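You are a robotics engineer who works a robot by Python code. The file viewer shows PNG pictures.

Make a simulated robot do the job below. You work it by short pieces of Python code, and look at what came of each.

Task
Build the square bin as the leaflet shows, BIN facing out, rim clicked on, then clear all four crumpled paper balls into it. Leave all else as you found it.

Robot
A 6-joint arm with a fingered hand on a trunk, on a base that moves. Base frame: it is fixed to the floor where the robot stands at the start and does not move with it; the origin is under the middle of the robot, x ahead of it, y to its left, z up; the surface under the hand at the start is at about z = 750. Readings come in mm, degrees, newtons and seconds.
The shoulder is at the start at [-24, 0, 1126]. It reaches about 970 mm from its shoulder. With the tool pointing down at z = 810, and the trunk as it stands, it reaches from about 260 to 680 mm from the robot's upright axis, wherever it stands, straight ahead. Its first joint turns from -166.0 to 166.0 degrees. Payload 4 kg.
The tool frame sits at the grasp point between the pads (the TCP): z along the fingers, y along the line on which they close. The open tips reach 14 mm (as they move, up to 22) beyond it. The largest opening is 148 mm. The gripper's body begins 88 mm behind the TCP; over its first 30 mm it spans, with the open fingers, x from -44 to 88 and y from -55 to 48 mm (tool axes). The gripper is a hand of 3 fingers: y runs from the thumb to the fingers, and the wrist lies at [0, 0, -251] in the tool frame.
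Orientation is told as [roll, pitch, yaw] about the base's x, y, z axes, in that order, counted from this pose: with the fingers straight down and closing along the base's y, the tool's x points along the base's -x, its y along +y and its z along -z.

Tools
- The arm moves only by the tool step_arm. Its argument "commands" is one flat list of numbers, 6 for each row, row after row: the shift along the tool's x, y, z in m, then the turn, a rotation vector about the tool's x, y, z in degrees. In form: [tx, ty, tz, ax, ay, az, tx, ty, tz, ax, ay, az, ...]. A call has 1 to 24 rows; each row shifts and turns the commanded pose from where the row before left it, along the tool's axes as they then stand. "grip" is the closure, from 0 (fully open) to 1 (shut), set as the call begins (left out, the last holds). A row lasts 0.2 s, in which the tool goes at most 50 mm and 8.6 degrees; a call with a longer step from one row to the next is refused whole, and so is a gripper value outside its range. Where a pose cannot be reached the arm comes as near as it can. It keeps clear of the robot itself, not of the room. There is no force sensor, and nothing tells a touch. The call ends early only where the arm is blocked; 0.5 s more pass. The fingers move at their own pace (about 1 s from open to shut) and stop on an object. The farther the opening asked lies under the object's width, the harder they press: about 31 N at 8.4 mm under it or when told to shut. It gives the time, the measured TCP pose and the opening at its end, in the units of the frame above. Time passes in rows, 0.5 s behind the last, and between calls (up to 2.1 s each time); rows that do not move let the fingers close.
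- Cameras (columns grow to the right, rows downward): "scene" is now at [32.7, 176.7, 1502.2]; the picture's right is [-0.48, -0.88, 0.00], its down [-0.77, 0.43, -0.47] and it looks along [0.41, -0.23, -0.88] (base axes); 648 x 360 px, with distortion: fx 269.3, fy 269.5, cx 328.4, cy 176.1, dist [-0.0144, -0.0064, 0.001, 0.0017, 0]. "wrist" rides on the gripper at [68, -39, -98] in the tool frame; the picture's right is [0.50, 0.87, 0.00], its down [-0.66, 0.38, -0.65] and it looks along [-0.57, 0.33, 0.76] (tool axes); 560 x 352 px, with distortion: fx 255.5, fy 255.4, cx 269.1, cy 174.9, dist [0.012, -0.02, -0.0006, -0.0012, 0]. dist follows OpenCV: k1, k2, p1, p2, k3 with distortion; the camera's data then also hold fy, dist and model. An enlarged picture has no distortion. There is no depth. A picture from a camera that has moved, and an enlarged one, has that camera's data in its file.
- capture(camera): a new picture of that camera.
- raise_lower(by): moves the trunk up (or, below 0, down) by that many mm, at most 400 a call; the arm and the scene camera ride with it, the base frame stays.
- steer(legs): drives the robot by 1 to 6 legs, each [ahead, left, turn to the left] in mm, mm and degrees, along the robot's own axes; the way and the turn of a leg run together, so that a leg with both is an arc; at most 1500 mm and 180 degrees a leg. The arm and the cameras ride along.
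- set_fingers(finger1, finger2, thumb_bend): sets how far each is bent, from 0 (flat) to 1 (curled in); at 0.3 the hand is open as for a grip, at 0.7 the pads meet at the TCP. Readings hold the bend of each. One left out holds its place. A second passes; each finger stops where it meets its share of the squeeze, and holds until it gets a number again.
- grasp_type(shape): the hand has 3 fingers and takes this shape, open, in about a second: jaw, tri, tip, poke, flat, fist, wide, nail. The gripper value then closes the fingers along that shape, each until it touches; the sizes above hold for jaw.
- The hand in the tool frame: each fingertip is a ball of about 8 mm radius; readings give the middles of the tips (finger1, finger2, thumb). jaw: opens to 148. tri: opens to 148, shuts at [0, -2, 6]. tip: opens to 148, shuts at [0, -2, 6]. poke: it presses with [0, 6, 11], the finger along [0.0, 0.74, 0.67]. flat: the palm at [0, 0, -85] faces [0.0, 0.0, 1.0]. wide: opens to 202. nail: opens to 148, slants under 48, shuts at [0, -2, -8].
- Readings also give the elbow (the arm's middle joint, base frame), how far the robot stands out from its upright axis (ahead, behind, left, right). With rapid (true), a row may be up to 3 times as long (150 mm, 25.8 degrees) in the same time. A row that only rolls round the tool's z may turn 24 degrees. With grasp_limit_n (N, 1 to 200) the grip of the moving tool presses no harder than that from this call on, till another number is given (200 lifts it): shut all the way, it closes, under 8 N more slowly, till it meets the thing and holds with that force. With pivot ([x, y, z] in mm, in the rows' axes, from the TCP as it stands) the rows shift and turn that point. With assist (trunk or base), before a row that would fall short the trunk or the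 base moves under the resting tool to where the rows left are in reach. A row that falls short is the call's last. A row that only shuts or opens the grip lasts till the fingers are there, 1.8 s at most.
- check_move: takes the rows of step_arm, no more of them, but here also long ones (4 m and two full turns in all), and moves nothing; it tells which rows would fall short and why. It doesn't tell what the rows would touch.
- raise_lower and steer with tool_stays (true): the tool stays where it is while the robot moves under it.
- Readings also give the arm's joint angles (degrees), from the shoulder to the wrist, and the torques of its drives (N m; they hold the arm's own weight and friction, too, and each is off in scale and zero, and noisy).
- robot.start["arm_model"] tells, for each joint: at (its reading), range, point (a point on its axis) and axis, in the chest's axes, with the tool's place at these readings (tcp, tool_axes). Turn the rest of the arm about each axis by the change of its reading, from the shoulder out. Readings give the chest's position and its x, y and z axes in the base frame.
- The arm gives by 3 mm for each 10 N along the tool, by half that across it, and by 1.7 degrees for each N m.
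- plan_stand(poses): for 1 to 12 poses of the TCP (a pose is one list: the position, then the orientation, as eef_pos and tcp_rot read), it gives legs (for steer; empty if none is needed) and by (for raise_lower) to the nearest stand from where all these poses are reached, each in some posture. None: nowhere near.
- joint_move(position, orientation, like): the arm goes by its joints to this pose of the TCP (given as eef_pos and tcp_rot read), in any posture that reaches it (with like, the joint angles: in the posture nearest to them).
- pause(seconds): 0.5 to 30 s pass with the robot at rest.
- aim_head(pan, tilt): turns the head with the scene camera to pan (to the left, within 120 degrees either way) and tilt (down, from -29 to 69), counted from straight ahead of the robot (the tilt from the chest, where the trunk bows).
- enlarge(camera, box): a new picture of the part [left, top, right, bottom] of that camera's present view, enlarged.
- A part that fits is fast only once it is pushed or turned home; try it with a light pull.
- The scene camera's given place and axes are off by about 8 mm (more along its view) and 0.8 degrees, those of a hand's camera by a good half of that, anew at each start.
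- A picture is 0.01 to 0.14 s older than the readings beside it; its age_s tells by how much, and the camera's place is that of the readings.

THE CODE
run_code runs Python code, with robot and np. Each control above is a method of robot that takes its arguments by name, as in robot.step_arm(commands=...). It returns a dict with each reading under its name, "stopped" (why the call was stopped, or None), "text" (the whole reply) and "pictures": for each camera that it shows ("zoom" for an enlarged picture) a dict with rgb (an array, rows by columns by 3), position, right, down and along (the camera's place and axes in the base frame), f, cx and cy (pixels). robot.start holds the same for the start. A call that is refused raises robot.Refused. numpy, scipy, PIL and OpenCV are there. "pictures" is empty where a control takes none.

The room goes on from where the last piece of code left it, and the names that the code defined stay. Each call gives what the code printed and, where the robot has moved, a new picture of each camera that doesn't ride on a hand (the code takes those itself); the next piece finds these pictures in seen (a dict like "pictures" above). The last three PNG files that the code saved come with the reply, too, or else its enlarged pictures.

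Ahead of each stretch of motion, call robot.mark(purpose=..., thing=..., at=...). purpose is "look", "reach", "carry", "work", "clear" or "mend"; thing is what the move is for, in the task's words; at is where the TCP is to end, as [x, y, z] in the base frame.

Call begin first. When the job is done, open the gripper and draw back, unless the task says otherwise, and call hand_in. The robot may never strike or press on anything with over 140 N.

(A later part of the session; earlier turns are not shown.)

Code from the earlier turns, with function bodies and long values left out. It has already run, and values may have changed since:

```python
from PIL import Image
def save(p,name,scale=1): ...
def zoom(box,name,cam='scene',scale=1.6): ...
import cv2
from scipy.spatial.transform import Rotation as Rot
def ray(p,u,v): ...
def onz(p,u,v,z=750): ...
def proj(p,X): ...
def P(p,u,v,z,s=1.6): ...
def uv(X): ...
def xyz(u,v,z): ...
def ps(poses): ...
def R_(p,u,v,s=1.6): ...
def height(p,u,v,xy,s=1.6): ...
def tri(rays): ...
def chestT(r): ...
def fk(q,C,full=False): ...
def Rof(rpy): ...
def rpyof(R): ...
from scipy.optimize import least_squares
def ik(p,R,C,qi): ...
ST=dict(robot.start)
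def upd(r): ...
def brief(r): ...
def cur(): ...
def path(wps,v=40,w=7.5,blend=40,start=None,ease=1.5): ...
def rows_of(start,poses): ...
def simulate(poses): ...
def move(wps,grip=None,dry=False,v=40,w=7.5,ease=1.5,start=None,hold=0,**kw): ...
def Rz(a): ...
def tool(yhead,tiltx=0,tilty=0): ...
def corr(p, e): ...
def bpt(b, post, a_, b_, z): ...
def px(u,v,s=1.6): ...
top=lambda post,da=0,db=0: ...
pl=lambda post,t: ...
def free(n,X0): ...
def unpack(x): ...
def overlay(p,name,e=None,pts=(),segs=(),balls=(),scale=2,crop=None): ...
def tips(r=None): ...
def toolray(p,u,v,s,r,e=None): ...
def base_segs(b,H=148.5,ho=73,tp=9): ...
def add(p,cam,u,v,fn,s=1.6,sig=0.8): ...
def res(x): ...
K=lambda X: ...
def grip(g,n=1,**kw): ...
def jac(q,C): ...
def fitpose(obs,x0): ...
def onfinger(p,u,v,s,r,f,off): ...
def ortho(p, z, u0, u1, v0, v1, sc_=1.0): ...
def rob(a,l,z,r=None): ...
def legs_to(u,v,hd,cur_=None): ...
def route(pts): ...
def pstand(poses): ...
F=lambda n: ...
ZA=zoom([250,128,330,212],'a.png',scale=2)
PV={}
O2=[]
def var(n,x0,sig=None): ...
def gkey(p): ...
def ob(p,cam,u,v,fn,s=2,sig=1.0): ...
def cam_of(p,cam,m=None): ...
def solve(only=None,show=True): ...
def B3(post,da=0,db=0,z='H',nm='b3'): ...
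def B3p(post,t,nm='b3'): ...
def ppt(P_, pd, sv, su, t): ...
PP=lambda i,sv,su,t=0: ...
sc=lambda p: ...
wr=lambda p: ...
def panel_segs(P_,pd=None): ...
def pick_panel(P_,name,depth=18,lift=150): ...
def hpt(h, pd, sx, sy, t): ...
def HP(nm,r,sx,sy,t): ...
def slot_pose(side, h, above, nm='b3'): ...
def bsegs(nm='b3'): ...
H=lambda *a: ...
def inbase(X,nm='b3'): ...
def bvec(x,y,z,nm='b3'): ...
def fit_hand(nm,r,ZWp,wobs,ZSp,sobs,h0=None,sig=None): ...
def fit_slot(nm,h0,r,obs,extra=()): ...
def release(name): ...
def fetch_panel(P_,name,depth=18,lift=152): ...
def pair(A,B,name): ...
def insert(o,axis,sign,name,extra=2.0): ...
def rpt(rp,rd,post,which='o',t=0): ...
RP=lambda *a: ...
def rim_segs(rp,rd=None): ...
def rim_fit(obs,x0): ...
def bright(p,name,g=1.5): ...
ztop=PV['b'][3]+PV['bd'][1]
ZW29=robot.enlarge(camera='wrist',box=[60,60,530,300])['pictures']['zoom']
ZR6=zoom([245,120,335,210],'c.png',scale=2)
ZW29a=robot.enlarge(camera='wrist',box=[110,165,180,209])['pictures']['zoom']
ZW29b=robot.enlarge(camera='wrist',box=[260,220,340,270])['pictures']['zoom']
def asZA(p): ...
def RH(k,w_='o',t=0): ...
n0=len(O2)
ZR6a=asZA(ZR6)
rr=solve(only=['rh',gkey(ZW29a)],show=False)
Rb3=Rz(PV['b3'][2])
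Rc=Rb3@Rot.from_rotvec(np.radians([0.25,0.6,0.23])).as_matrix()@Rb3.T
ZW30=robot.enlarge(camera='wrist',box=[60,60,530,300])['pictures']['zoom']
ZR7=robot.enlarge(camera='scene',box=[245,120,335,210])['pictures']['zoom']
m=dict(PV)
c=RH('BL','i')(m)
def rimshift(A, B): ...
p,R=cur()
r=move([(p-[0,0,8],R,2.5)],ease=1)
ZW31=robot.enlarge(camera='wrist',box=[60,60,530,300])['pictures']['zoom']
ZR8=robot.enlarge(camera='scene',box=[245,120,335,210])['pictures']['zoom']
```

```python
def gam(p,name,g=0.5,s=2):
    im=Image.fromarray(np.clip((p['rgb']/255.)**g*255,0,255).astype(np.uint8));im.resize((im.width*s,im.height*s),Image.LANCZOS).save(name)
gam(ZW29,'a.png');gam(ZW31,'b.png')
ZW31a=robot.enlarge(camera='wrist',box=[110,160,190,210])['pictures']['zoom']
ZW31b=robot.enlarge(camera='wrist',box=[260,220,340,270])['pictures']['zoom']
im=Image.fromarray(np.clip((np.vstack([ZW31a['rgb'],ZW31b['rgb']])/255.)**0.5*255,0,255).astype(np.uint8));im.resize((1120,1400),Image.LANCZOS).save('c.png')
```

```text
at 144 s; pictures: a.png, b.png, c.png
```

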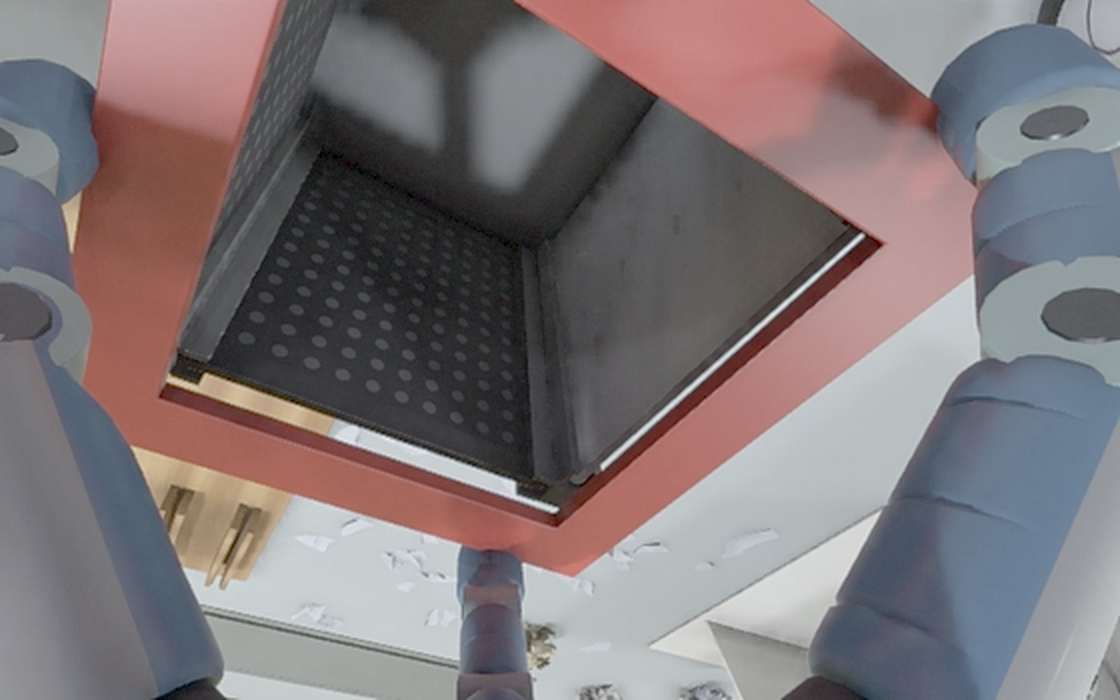

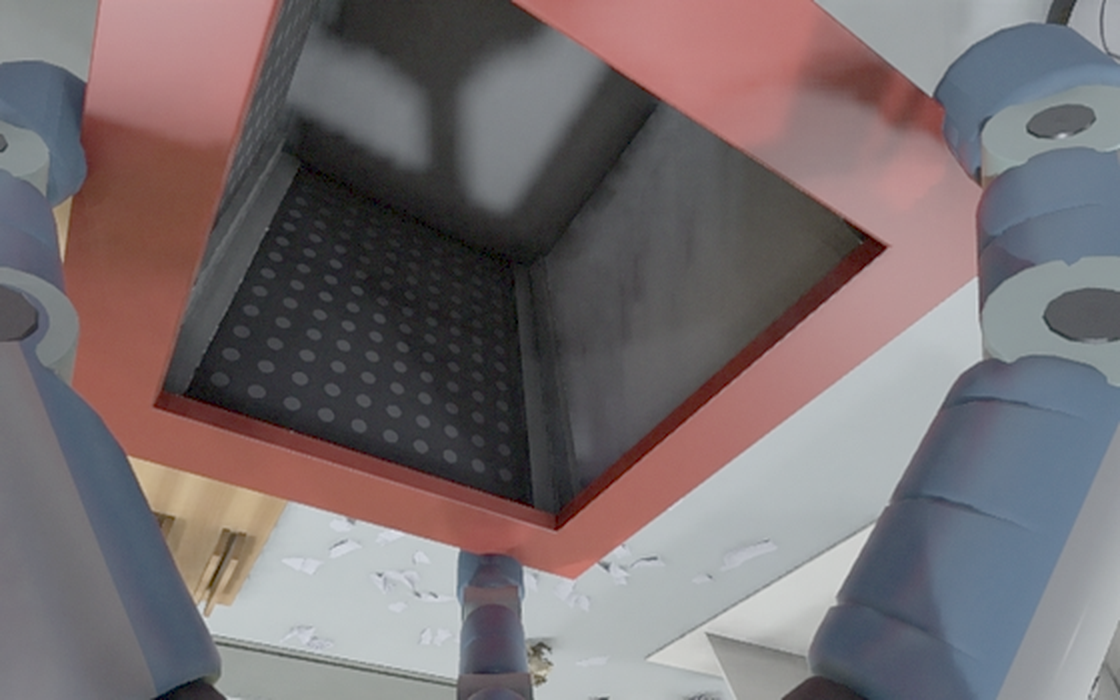

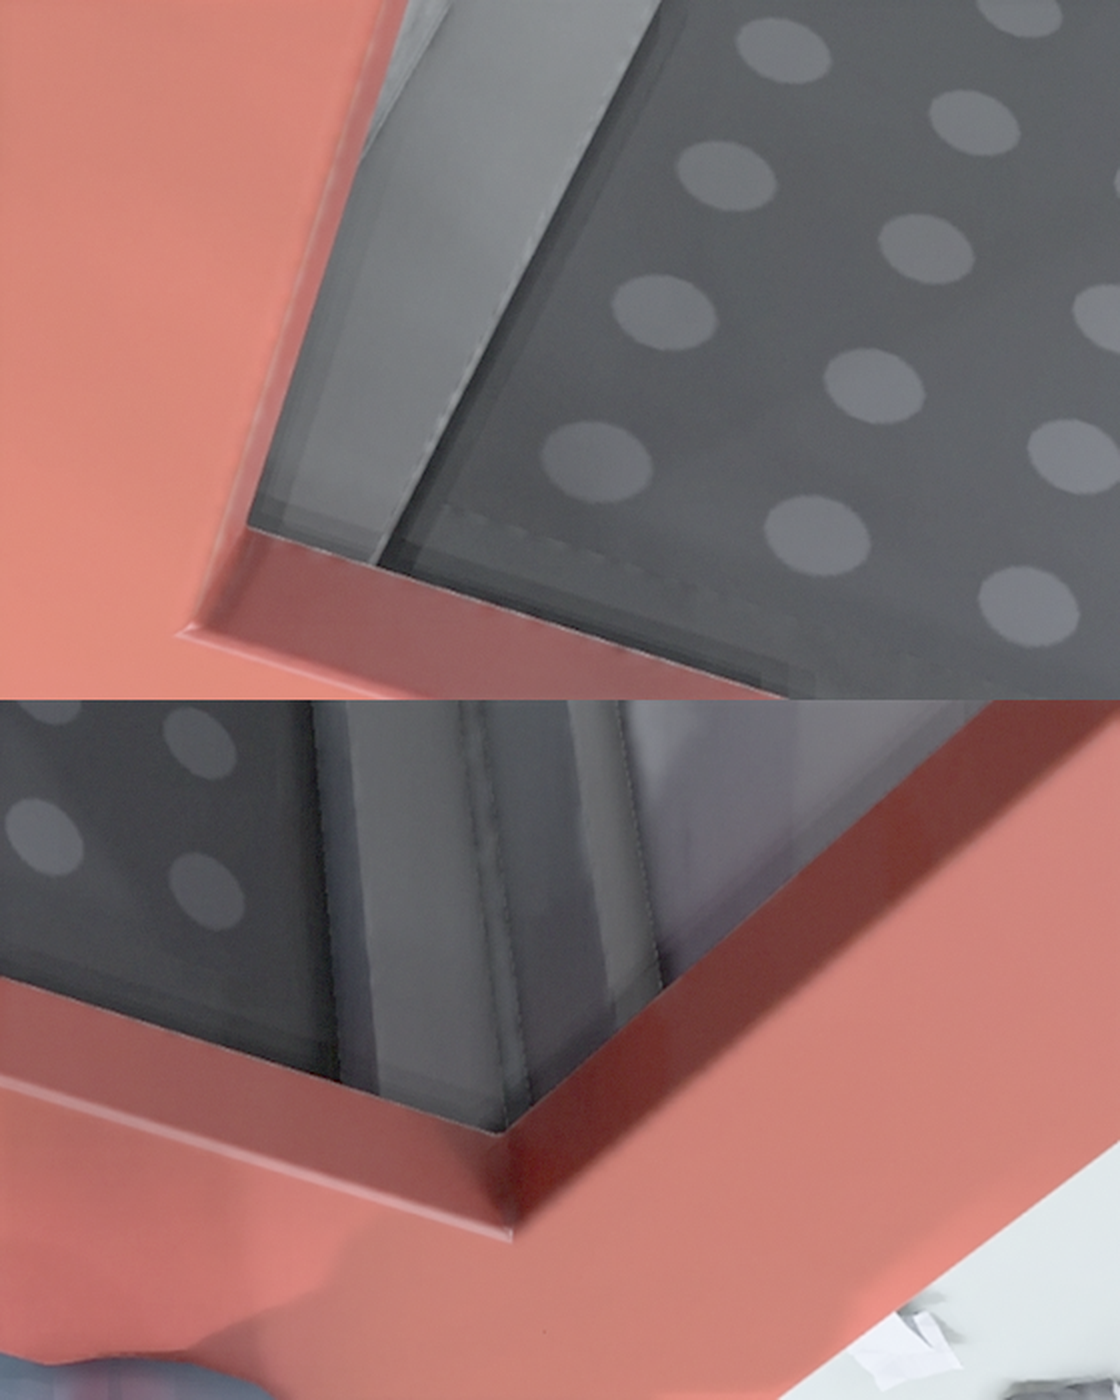

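```python
def cen(p,u,v,rad=4):
    g=cv2.GaussianBlur(p['rgb'].astype(np.float32).mean(2),(0,0),0.7);x,y=px(u,v,2)
    for _ in range(5):
        yy,xx=np.mgrid[int(y)-6:int(y)+8,int(x)-6:int(x)+8];w=g[yy,xx];mk=(xx-x)**2+(yy-y)**2<rad**2+8
        w=np.clip(w-np.percentile(w[mk],45),0,None)*mk;x,y=(w*xx).sum()/w.sum(),(w*yy).sum()/w.sum()
    return x,y
A_=[(247,338),(279,351),(312,363),(343,374),(373,386),(402,396),(430,407),(457,417),(483,427),(509,437),(257,317),(266,297),(275,279),(283,262),(291,246)]
B_=[(220,379),(257,391),(293,403),(326,415),(359,425),(391,436),(421,445),(450,455),(478,464),(506,472),(231,354),(242,331),(252,310),(262,291),(270,273)]
n_=bvec(1,0,0);c0=np.r_[PV['b3'][:2],0]+64.9*n_;D3=[]
for u,v in A_:
    o_,d_=ray(wr(ZW29),*cen(ZW29,u,v));D3.append(o_+d_*((c0-o_)@n_)/(d_@n_))
print(np.array([inbase(X) for X in D3]).round(1))
uvB=np.array([cen(ZW31,u,v) for u,v in B_]);rd=PV['rd']
def f(x):
    e=PV['ew']+x[:6];o=list(((proj(corr(ZW31,e),np.array(D3))-uvB)/0.25).ravel())
    Rr_=Rz(PV['b3'][2]+x[9]);c=np.r_[PV['b3'][:2],ztop]+bvec(*x[6:9])
    for p_,u,v,a in [(ZW31a,181,633,('BR','i')),(ZW31b,512,540,('BL','i')),(ZW31,888,246,('FL','i')),(ZW31,574,579,('BL','o'))]:
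        o+=list((proj(corr(p_,e),c+Rr_@rpt(np.zeros(4),rd,*a))[0]-px(u,v,2))/p_['f']*1000/1.5)
    return np.r_[o,x[:3]/2,x[3:6]/.25,x[6:8]/0.7,x[9]/.4]
s_=least_squares(f,np.r_[np.zeros(8),6,0]);print(s_.x,s_.fun.round(1))
```

```text
[[ 64.9 -45.9 -16.1]
 [ 64.9 -35.6 -16.1]
 [ 64.9 -25.7 -16.2]
 [ 64.9 -15.8 -16.1]
 [ 64.9  -5.8 -16.2]
 [ 64.9   4.2 -16.2]
 [ 64.9  14.2 -16.1]
 [ 64.9  23.9 -15.9]
 [ 64.9  34.2 -16.1]
 [ 64.9  44.  -16.2]
 [ 64.9 -45.8 -26.2]
 [ 64.9 -45.8 -36.1]
 [ 64.9 -45.9 -46.2]
 [ 64.9 -45.8 -56.3]
 [ 64.9 -45.8 -66.2]]
[-0.44  0.31 -1.26 -0.01  0.09  0.05 -0.02 -0.56  6.56  0.02] [-4.3  0.4  2.2  0.7  0.7 -0.4  0.3 -0.1  0.3 -0.2  0.3 -0.  -0.2  0.1
 -1.8  0.1  0.8 -0.3 -0.2 -0.4  0.7  0.3  0.3 -0.  -0.2  0.1  0.8 -0.2
  0.3 -0.3  0.4 -0.  -0.4 -1.4  0.   0.   0.2  1.7 -0.2  0.2 -0.6 -0.
  0.4  0.2 -0.  -0.8  0. ]
at 144 s; pictures: none, as the robot has not moved
```

```python
def rim_h(Z,guess):
    uvB=np.array([cen(Z,u,v) for u,v in guess]);return uvB
p,R=cur()
robot.mark(purpose='work',thing='rim',at=(p-[0,0,1]).tolist())
r=move([(p-[0,0,8],R,2.5)],ease=1);print(r['fingertips']);ST32=dict(ST)
ZW32=robot.enlarge(camera='wrist',box=[60,60,530,300])['pictures']['zoom'];gam(ZW32,'a.png')
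ZR9=robot.enlarge(camera='scene',box=[245,120,335,210])['pictures']['zoom'];print(rimshift(ZR7,ZR9))
ZW32a=robot.enlarge(camera='wrist',box=[110,160,190,210])['pictures']['zoom']
ZW32b=robot.enlarge(camera='wrist',box=[260,220,340,270])['pictures']['zoom']
im=Image.fromarray(np.clip((np.vstack([ZW32a['rgb'],ZW32b['rgb']])/255.)**0.5*255,0,255).astype(np.uint8));im.resize((1120,1400),Image.LANCZOS).save('b.png')
```

```text
t 145.9 stopped: None | pos [897.6, -516.2, 898.5] rot [0.7, 0.8, 77.0] w 172.5 | q [-23.0, 39.1, 0.0, 87.3, -3.4, 46.0, 26.0] | tau [-0.88, -8.74, 0.66, -0.13, -0.25, -0.31, 0.18] | robot [1439.1, -398.8, 168.0] trunk [-275.0, 42.0]
[[84.9, 42.2, -3.4], [-82.9, 41.1, -2.6], [0.1, -85.5, 1.2]]
[[-1.0, -0.75], [-1.75, -1.0], [-1.25, -0.75], [-1.5, -0.75]]
at 146 s; pictures: scene, a.png, b.png
```

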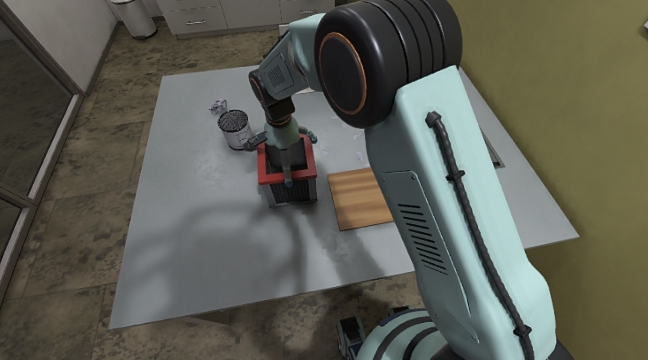

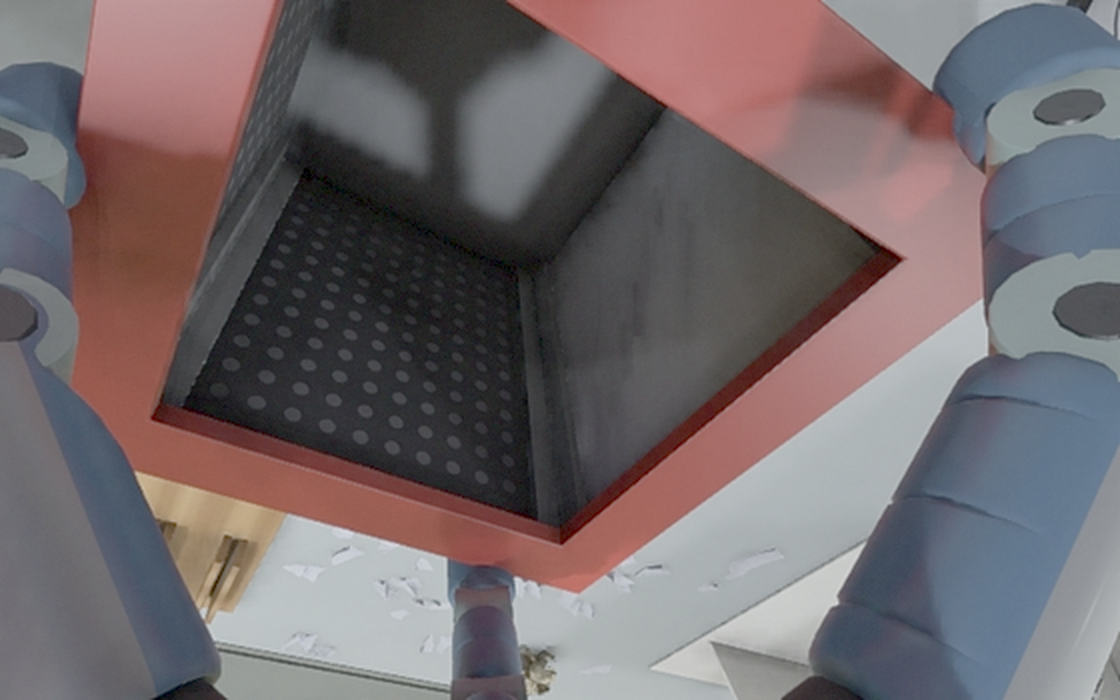

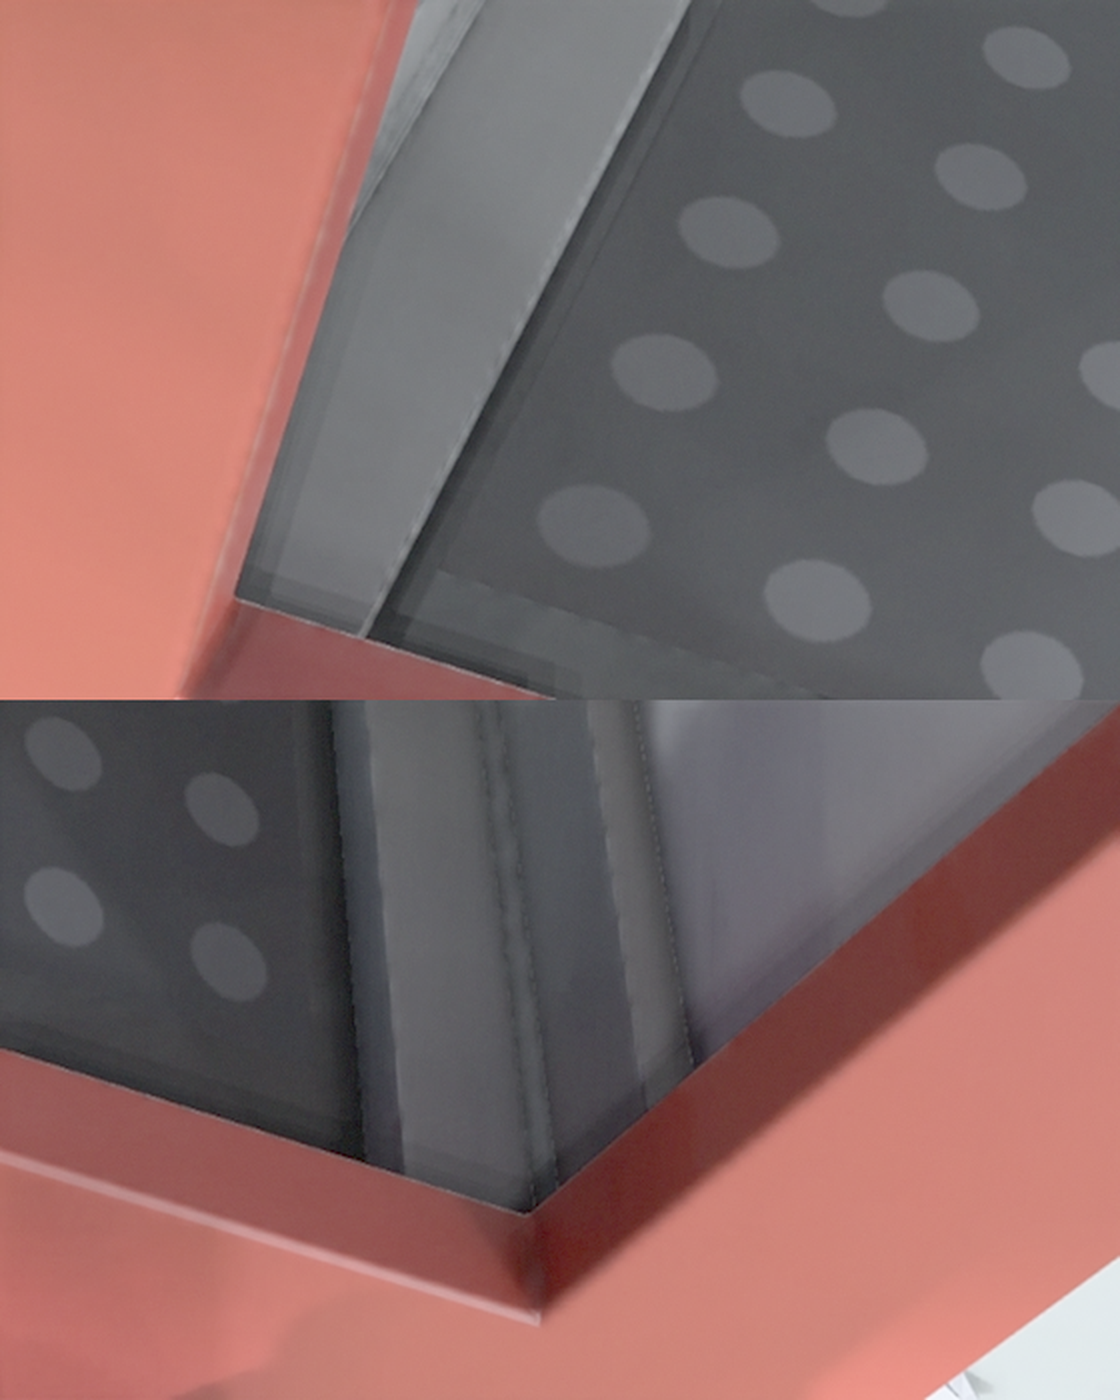

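```python
p,R=cur()
robot.mark(purpose='work',thing='rim',at=(p+[0,0,2]).tolist())
r=move([(p+[0,0,11],R,5),(p+[0,0,16.5],R,2)],ease=1);print(r['fingertips']);ST33=dict(ST)
ZW33=robot.enlarge(camera='wrist',box=[60,60,530,300])['pictures']['zoom'];gam(ZW33,'a.png')
ZR10=robot.enlarge(camera='scene',box=[245,120,335,210])['pictures']['zoom'];print(rimshift(ZR7,ZR10))
overlay(sc(asZA(ZR10)),'b.png',segs=rim_segs(np.r_[PV['b3'][:2],ztop+6.5,PV['b3'][2]]))
```

```text
t 147.6 stopped: None | pos [897.4, -516.5, 901.5] rot [-0.3, 0.6, 77.1] w 174.7 | q [-23.0, 38.7, 0.0, 87.3, -3.2, 47.0, 25.9] | tau [-0.94, -26.28, 0.96, -6.78, -0.3, -0.38, 0.13] | robot [1439.1, -398.8, 168.0] trunk [-275.0, 42.0]
[[85.3, 43.3, -2.7], [-83.2, 42.3, -2.3], [0.0, -85.0, 1.9]]
[[-0.25, 0.0], [-0.25, -0.25], [-0.5, -0.25], [-0.25, 0.0]]
at 148 s; pictures: scene, a.png, b.png
```

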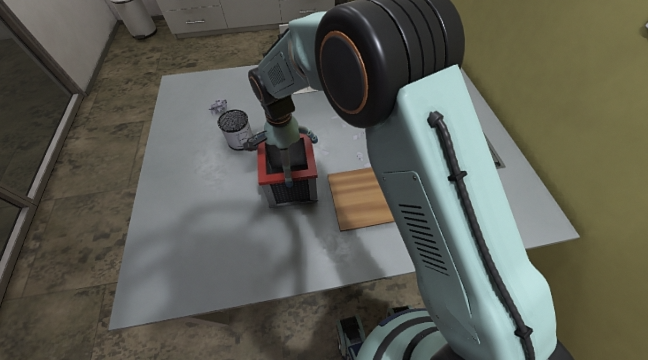

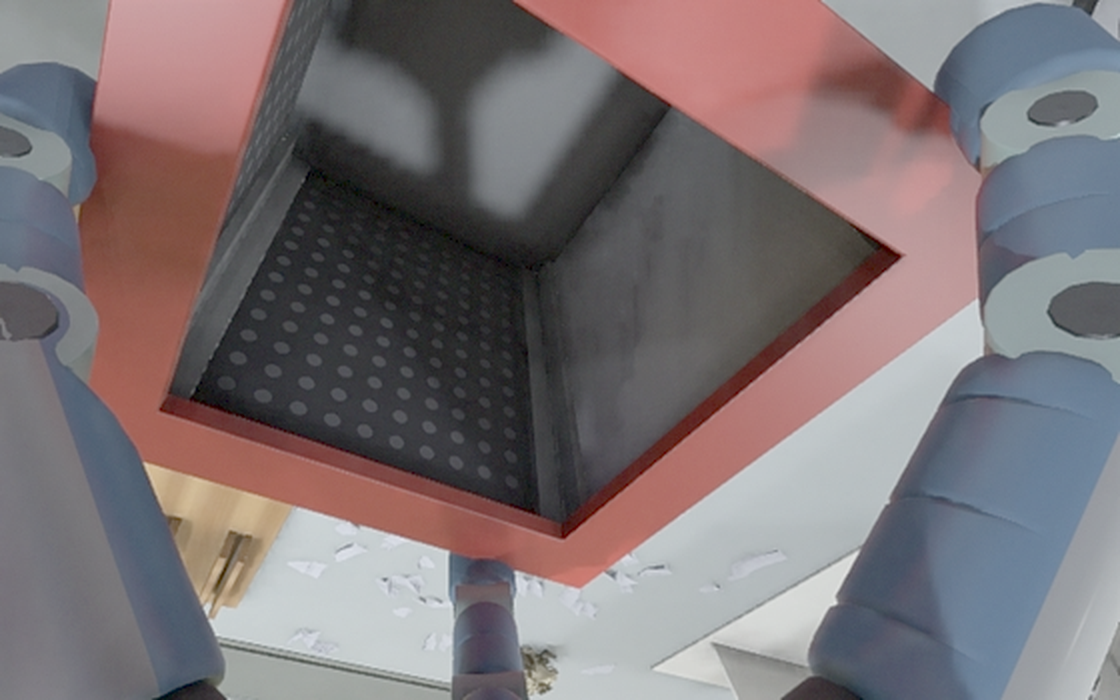

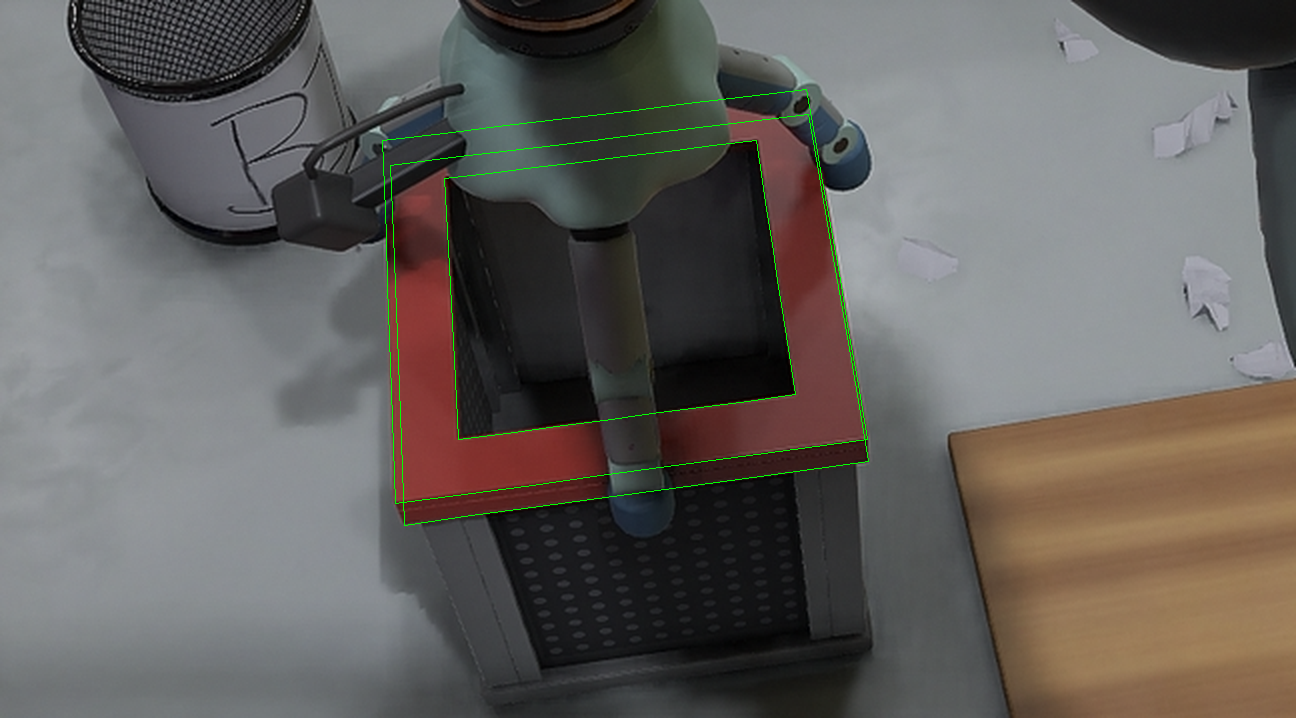

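```python
p,R=cur()
r=move([(p+[0,0,3],R,2)],ease=0.5);print(r['fingertips']);ST34=dict(ST)
ZW34=robot.enlarge(camera='wrist',box=[60,60,530,300])['pictures']['zoom'];gam(ZW34,'a.png')
ZR11=robot.enlarge(camera='scene',box=[245,120,335,210])['pictures']['zoom'];print(rimshift(ZR7,ZR11))
overlay(sc(asZA(ZR11)),'b.png',segs=rim_segs(np.r_[PV['b3'][:2],ztop+6.5,PV['b3'][2]])+bsegs()[-4:])
```

```text
t 148.5 stopped: None | pos [898.2, -517.3, 906.8] rot [0.0, 0.5, 77.3] w 172.1 | q [-23.1, 38.3, 0.0, 87.1, -3.4, 47.6, 25.9] | tau [-1.07, -23.12, 0.88, -5.33, -0.29, -0.32, 0.28] | robot [1439.2, -398.8, 168.0] trunk [-275.0, 42.0]
[[83.8, 42.6, -2.3], [-83.8, 40.4, -2.8], [0.0, -85.0, 1.9]]
[[-1.5, -5.0], [-0.5, -6.25], [-1.5, -5.5], [-0.75, -6.25]]
at 148 s; pictures: scene, a.png, b.png
```

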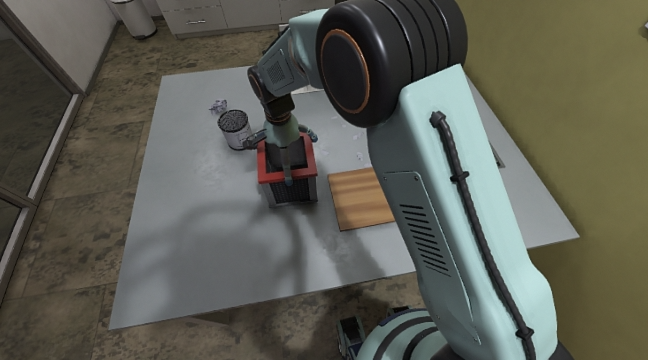

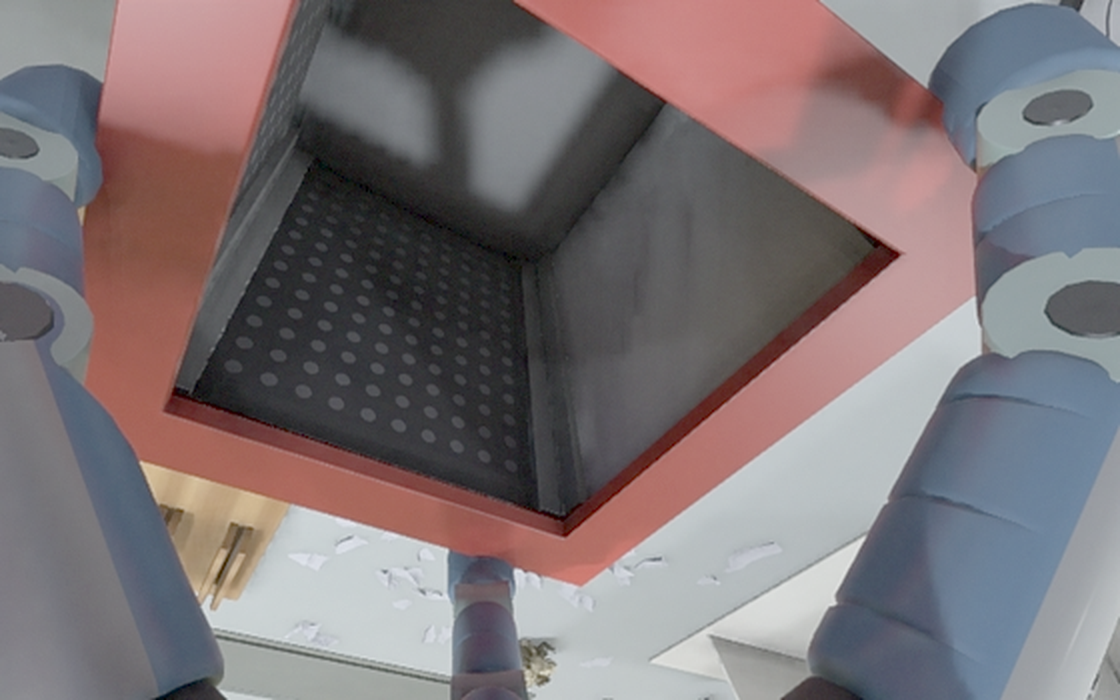

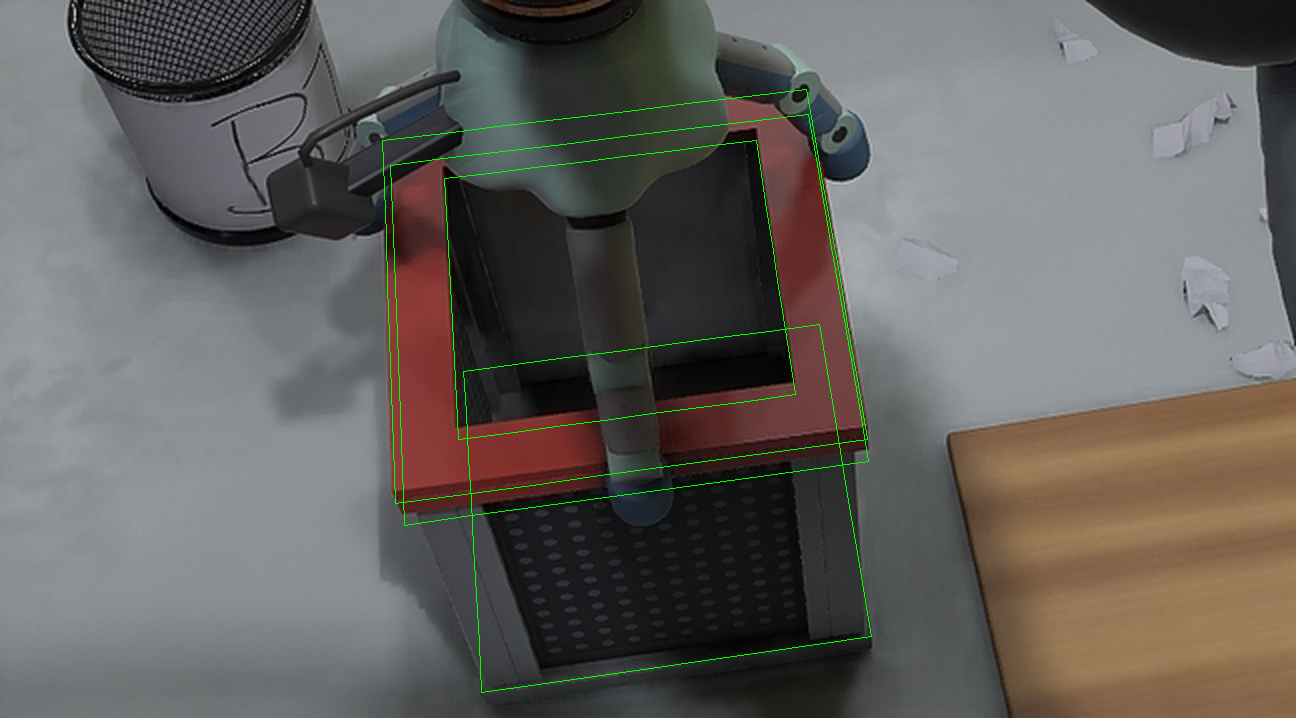

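```python
def track(ref,Z):
    # rim corner shifts less the shift of the still tray corner -> mm of height
    def sh(u,v,ch,hs=12):
        a=cv2.cvtColor(ref['rgb'],cv2.COLOR_RGB2LAB)[...,ch].astype(np.float32);b_=cv2.cvtColor(Z['rgb'],cv2.COLOR_RGB2LAB)[...,ch].astype(np.float32)
        t=a[v-hs:v+hs,u-hs:u+hs];S=b_[v-hs-16:v+hs+16,u-hs-16:u+hs+16]
        res_=cv2.matchTemplate(cv2.resize(S,None,fx=8,fy=8,interpolation=cv2.INTER_CUBIC),cv2.resize(t,None,fx=8,fy=8,interpolation=cv2.INTER_CUBIC),cv2.TM_CCOEFF_NORMED)
        j,i=np.unravel_index(res_.argmax(),res_.shape);return np.array([(i-128)/8,(j-128)/8])
    s0=(sh(476,219,0)+sh(464,130,0,18))/2
    d=np.array([sh(u,v,1)-s0 for u,v in ((203,255),(430,222),(232,216),(396,197))])
    return (-d[:,1]/0.79).round(1),d[:,0].round(1)
for Z in (ZR8,ZR9,ZR10,ZR11): print(track(ZR7,Z))
p,R=cur()
robot.mark(purpose='mend',thing='rim',at=(p+[0,0,8]).tolist())
r=move([(p+[0,0,8],R,4)],ease=0.5)
snap=lambda:robot.enlarge(camera='scene',box=[245,120,335,210])['pictures']['zoom']
Zs=snap();print(track(ZR7,Zs));overlay(sc(asZA(Zs)),'a.png',segs=rim_segs(np.r_[PV['b3'][:2],ztop+6.5+15.2,PV['b3'][2]]))
```

```text
(array([0.4, 0.6, 0.4, 0.4]), array([-0.1, -0.3, -0.1, -0.3]))
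(array([0.8, 0.8, 0.6, 0.6]), array([-0.1, -0.6, -0.2, -0.5]))
(array([0.2, 0.3, 0.3, 0.3]), array([-0.2, -0.2, -0.2, -0.1]))
(array([6.6, 7.9, 7.1, 7.9]), array([-0.9,  0.1, -0.8, -0.2]))
t 149.6 stopped: None | pos [896.0, -515.6, 915.5] rot [-0.1, 0.5, 77.2] w 172.7 | q [-23.1, 37.6, 0.0, 86.8, -3.3, 48.5, 25.9] | tau [-1.66, -22.01, 0.74, -3.74, 0.0, 0.16, 0.15] | robot [1439.1, -398.8, 168.0] trunk [-275.0, 42.0]
(array([17.8, 18.8, 18.6, 19.2]), array([-3.7, -0.7, -3.3, -0.9]))
at 150 s; pictures: scene, a.png
```

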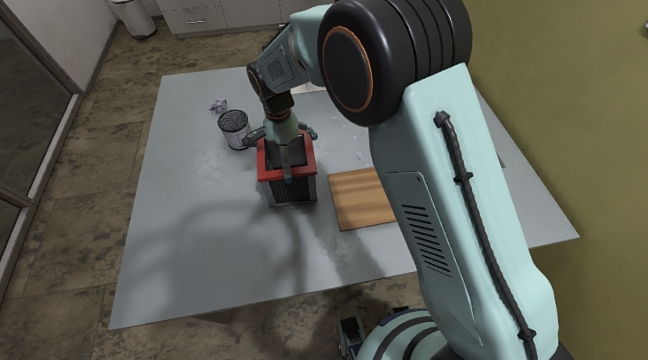

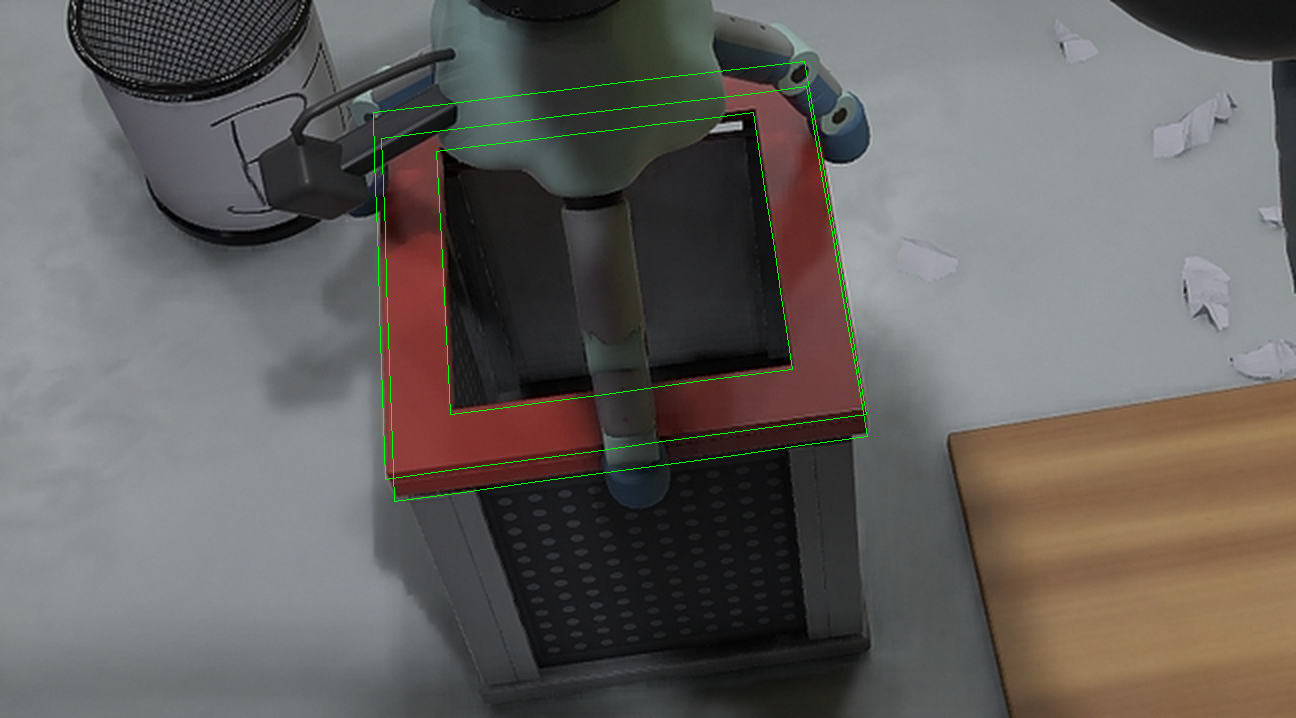

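```python
ZW35=robot.enlarge(camera='wrist',box=[60,60,530,300])['pictures']['zoom']
grid=np.array([np.r_[PV['b3'][:2],ztop]+bvec(64.9,-45.8+10*i,-16.1-10*j) for i in range(10) for j in range(6)])
def rim_edges(Z,q,x):
    # sub-pixel points on the rim's inner top edges and outer top edges, searched along the normal of the predicted line
    Rr_=Rz(PV['b3'][2])@Rot.from_rotvec(np.radians(x[3:])).as_matrix();c=np.r_[PV['b3'][:2],ztop]+bvec(*x[:3])
    img=cv2.GaussianBlur(Z['rgb'][...,0].astype(np.float32),(0,0),0.6);out=[]
    from scipy.ndimage import map_coordinates
    for a,b_,w_,t0_,t1_ in (('BR','BL','i',.05,.95),('BL','FL','i',.05,.95),('FL','FR','i',.05,.5),('BR','FR','i',.05,.6),('BL','FL','o',.05,.75),('BR','BL','o',.15,.7)):
        A,B=rpt(np.zeros(4),rd,a,w_),rpt(np.zeros(4),rd,b_,w_)
        for t in np.linspace(t0_,t1_,8):
            X=A+(B-A)*t;u0,u1=proj(q,np.array([c+Rr_@X,c+Rr_@(X+(B-A)*.01)]));n=(u1-u0)[::-1]*[1,-1];n/=np.linalg.norm(n)
            s=np.linspace(-3,3,61);L=map_coordinates(img,(u0[None]+s[:,None]*n).T[::-1],order=1);gd=np.abs(np.gradient(L));k=gd.argmax();ww=gd*(np.abs(s-s[k])<1)
            out.append((X,n,u0+n*(ww*s).sum()/ww.sum()))
    return out
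def rel(Z,first,corners):
    e=PV['ew'].copy()
    off=px(*first,2)-proj(corr(Z,e),grid[0])[0]
    for it in range(2):
        pr=proj(corr(Z,e),grid)+(off if it==0 else 0);uvB=np.array([cen(Z,*((a+.5)*2-.5),rad=3) for a in pr])
        e=PV['ew']+least_squares(lambda x:np.r_[((proj(corr(Z,PV['ew']+x),grid)-uvB)/.3).ravel(),x[:3]/2,x[3:]/.2],np.zeros(6),loss='soft_l1').x
    q=corr(Z,e)
    W=lambda x,X:np.r_[PV['b3'][:2],ztop]+bvec(*x[:3])+Rz(PV['b3'][2])@Rot.from_rotvec(np.radians(x[3:])).as_matrix()@X
    x=least_squares(lambda x:np.r_[np.concatenate([proj(q,W(x,rpt(np.zeros(4),rd,*a)))[0]-px(u,v,2) for u,v,a in corners]),x[3:]*.3],np.r_[0,0,8,0,0,0]).x
    for it in range(2):
        E=rim_edges(Z,q,x);x=least_squares(lambda x:np.r_[[(proj(q,W(x,X))[0]-u)@n/.3 for X,n,u in E],x[3:]],x,loss='soft_l1').x
    return x
cs=lambda a,b_,c,d:[(*a,('BR','i')),(*b_,('BL','i')),(*c,('FL','i')),(*d,('BL','o'))]
print('first hover',rel(ZW29,(247,338),cs((158,397),(558,526),(886,242),(574,578))))
print('seat 5N',rel(ZW30,(226,372),cs((158,397),(558,526),(888,242),(574,576))))
print('19N',rel(ZW31,(220,379),cs((152,406),(556,530),(888,246),(574,579))))
print('23N',rel(ZW32,(219,391),cs((150,419),(562,544),(906,258),(579,593))))
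print('pull1',rel(ZW33,(227,383),cs((159,409),(565,539),(903,256),(583,588))))
print('pull2',rel(ZW34,(234,367),cs((163,411),(566,536),(903,253),(584,586))))
gam(ZW35,'a.png')
```

```text
first hover [-0.89 -0.85 20.32 -0.54 -0.97 -0.17]
seat 5N [-0.13  0.3   5.88 -0.23 -0.2  -0.2 ]
19N [ 0.01  0.29  5.92 -0.27 -0.08 -0.16]
23N [-0.15  0.3   5.96 -0.23 -0.17 -0.19]
pull1 [-0.22  0.29  6.03 -0.3  -0.14 -0.2 ]
pull2 [ 0.13  0.92 11.17 -0.58 -0.5  -0.03]
at 150 s; pictures: a.png
```

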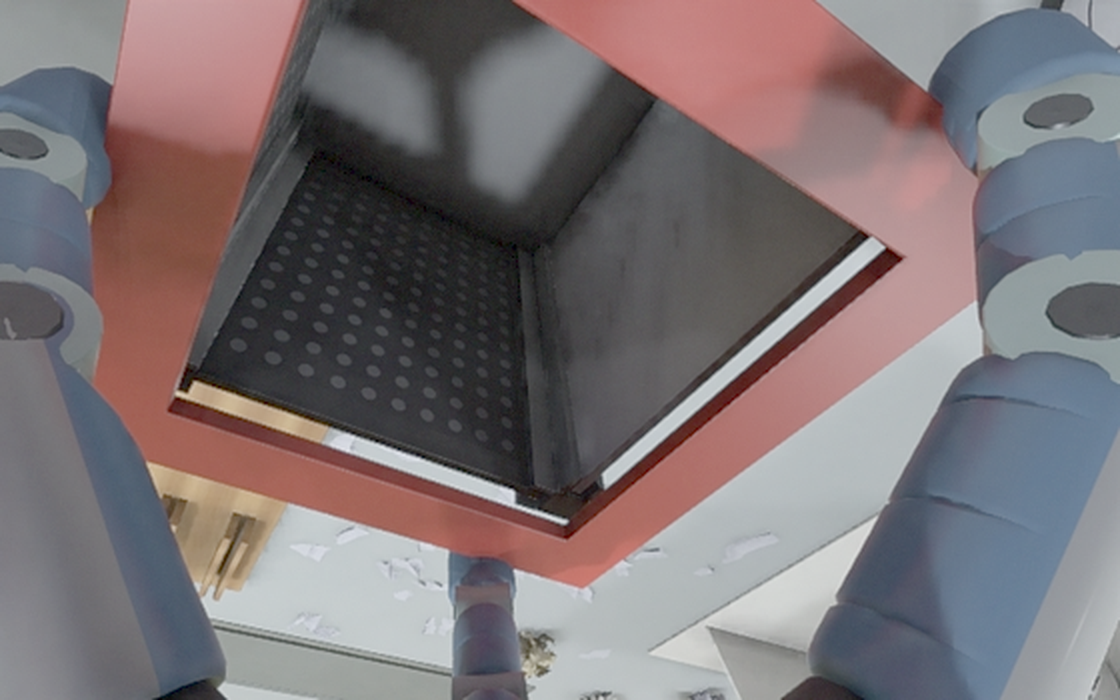

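```python
xr=rel(ZW35,(237,345),cs((167,411),(568,538),(905,257),(585,587)));print(xr)
p,R=cur()
seat=np.array([-0.1,0.3,5.9,-0.25,-0.15,-0.19]);d=seat-xr
Rc=Rb3@Rot.from_rotvec(np.radians(d[3:]*[0.7,0.7,1])).as_matrix()@Rb3.T
print(d)
robot.mark(purpose='mend',thing='rim',at=(p+bvec(*d[:3])).tolist())
r=move([(p+bvec(d[0],d[1],-2),Rc@R,2.5),(p+bvec(d[0],d[1],d[2]-7),Rc@R,4)],ease=1);print(p,r['fingertips']);ST36=dict(ST)
ZW36=robot.enlarge(camera='wrist',box=[60,60,530,300])['pictures']['zoom'];gam(ZW36,'a.png');print(track(ZR7,snap()))
```

```text
[ 0.85  3.16 18.73 -0.27 -0.58 -0.02]
[ -0.95  -2.86 -12.83   0.02   0.43  -0.17]
t 151.5 stopped: None | pos [900.4, -516.8, 901.8] rot [0.2, 0.9, 77.1] w 173.7 | q [-23.1, 38.5, 0.0, 87.9, -3.1, 46.1, 25.8] | tau [-1.34, -16.03, 0.79, -1.68, -0.08, -0.22, 0.13] | robot [1439.1, -398.8, 168.0] trunk [-275.0, 42.0]
[ 896.  -515.6  915.5] [[84.0, 43.2, -3.2], [-83.4, 41.3, -2.3], [0.6, -83.0, 3.8]]
(array([1. , 0.7, 1. , 0.6]), array([-0.8, -1.1, -0.7, -0.9]))
at 151 s; pictures: scene, a.png
```

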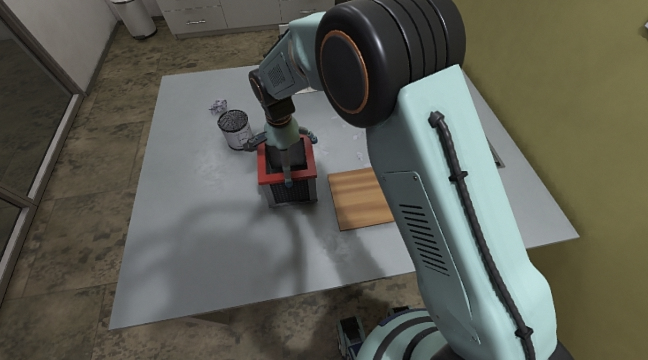

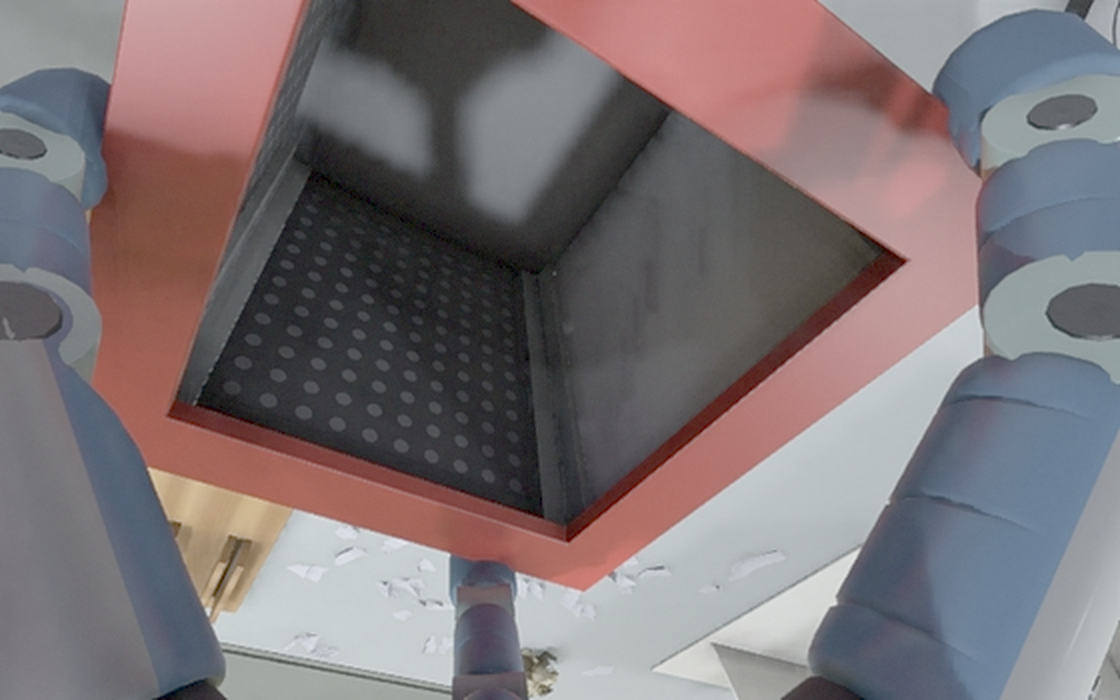

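```python
xr2=rel(ZW36,(231,386),cs((166,417),(568,541),(908,260),(585,590)));print(xr2)
```

```text
[-0.23  0.06  6.   -0.27 -0.18 -0.07]
at 151 s; pictures: none, as the robot has not moved
```

```python
p,R=cur()
robot.mark(purpose='work',thing='rim',at=(p+[0,0,1]).tolist())
r=move([(p+[0,0,6],R,4),(p+[0,0,9.8],R,1.5)],ease=1);print(r['fingertips']);ST37=dict(ST)
ZW37=robot.enlarge(camera='wrist',box=[60,60,530,300])['pictures']['zoom'];gam(ZW37,'a.png');print(track(ZR7,snap()))
```

```text
t 153.2 stopped: None | pos [898.7, -517.0, 901.7] rot [-0.1, 0.9, 77.1] w 173.7 | q [-23.1, 38.2, 0.0, 87.9, -2.8, 46.6, 25.7] | tau [-1.0, -24.51, 1.07, -5.11, -0.1, -0.02, 0.08] | robot [1439.1, -398.8, 168.0] trunk [-275.0, 42.0]
[[84.0, 43.2, -3.2], [-83.4, 43.0, -2.1], [0.6, -83.0, 3.8]]
(array([0.6, 0.2, 0.6, 0.4]), array([-0.9, -0.9, -0.9, -0.8]))
at 153 s; pictures: scene, a.png
```

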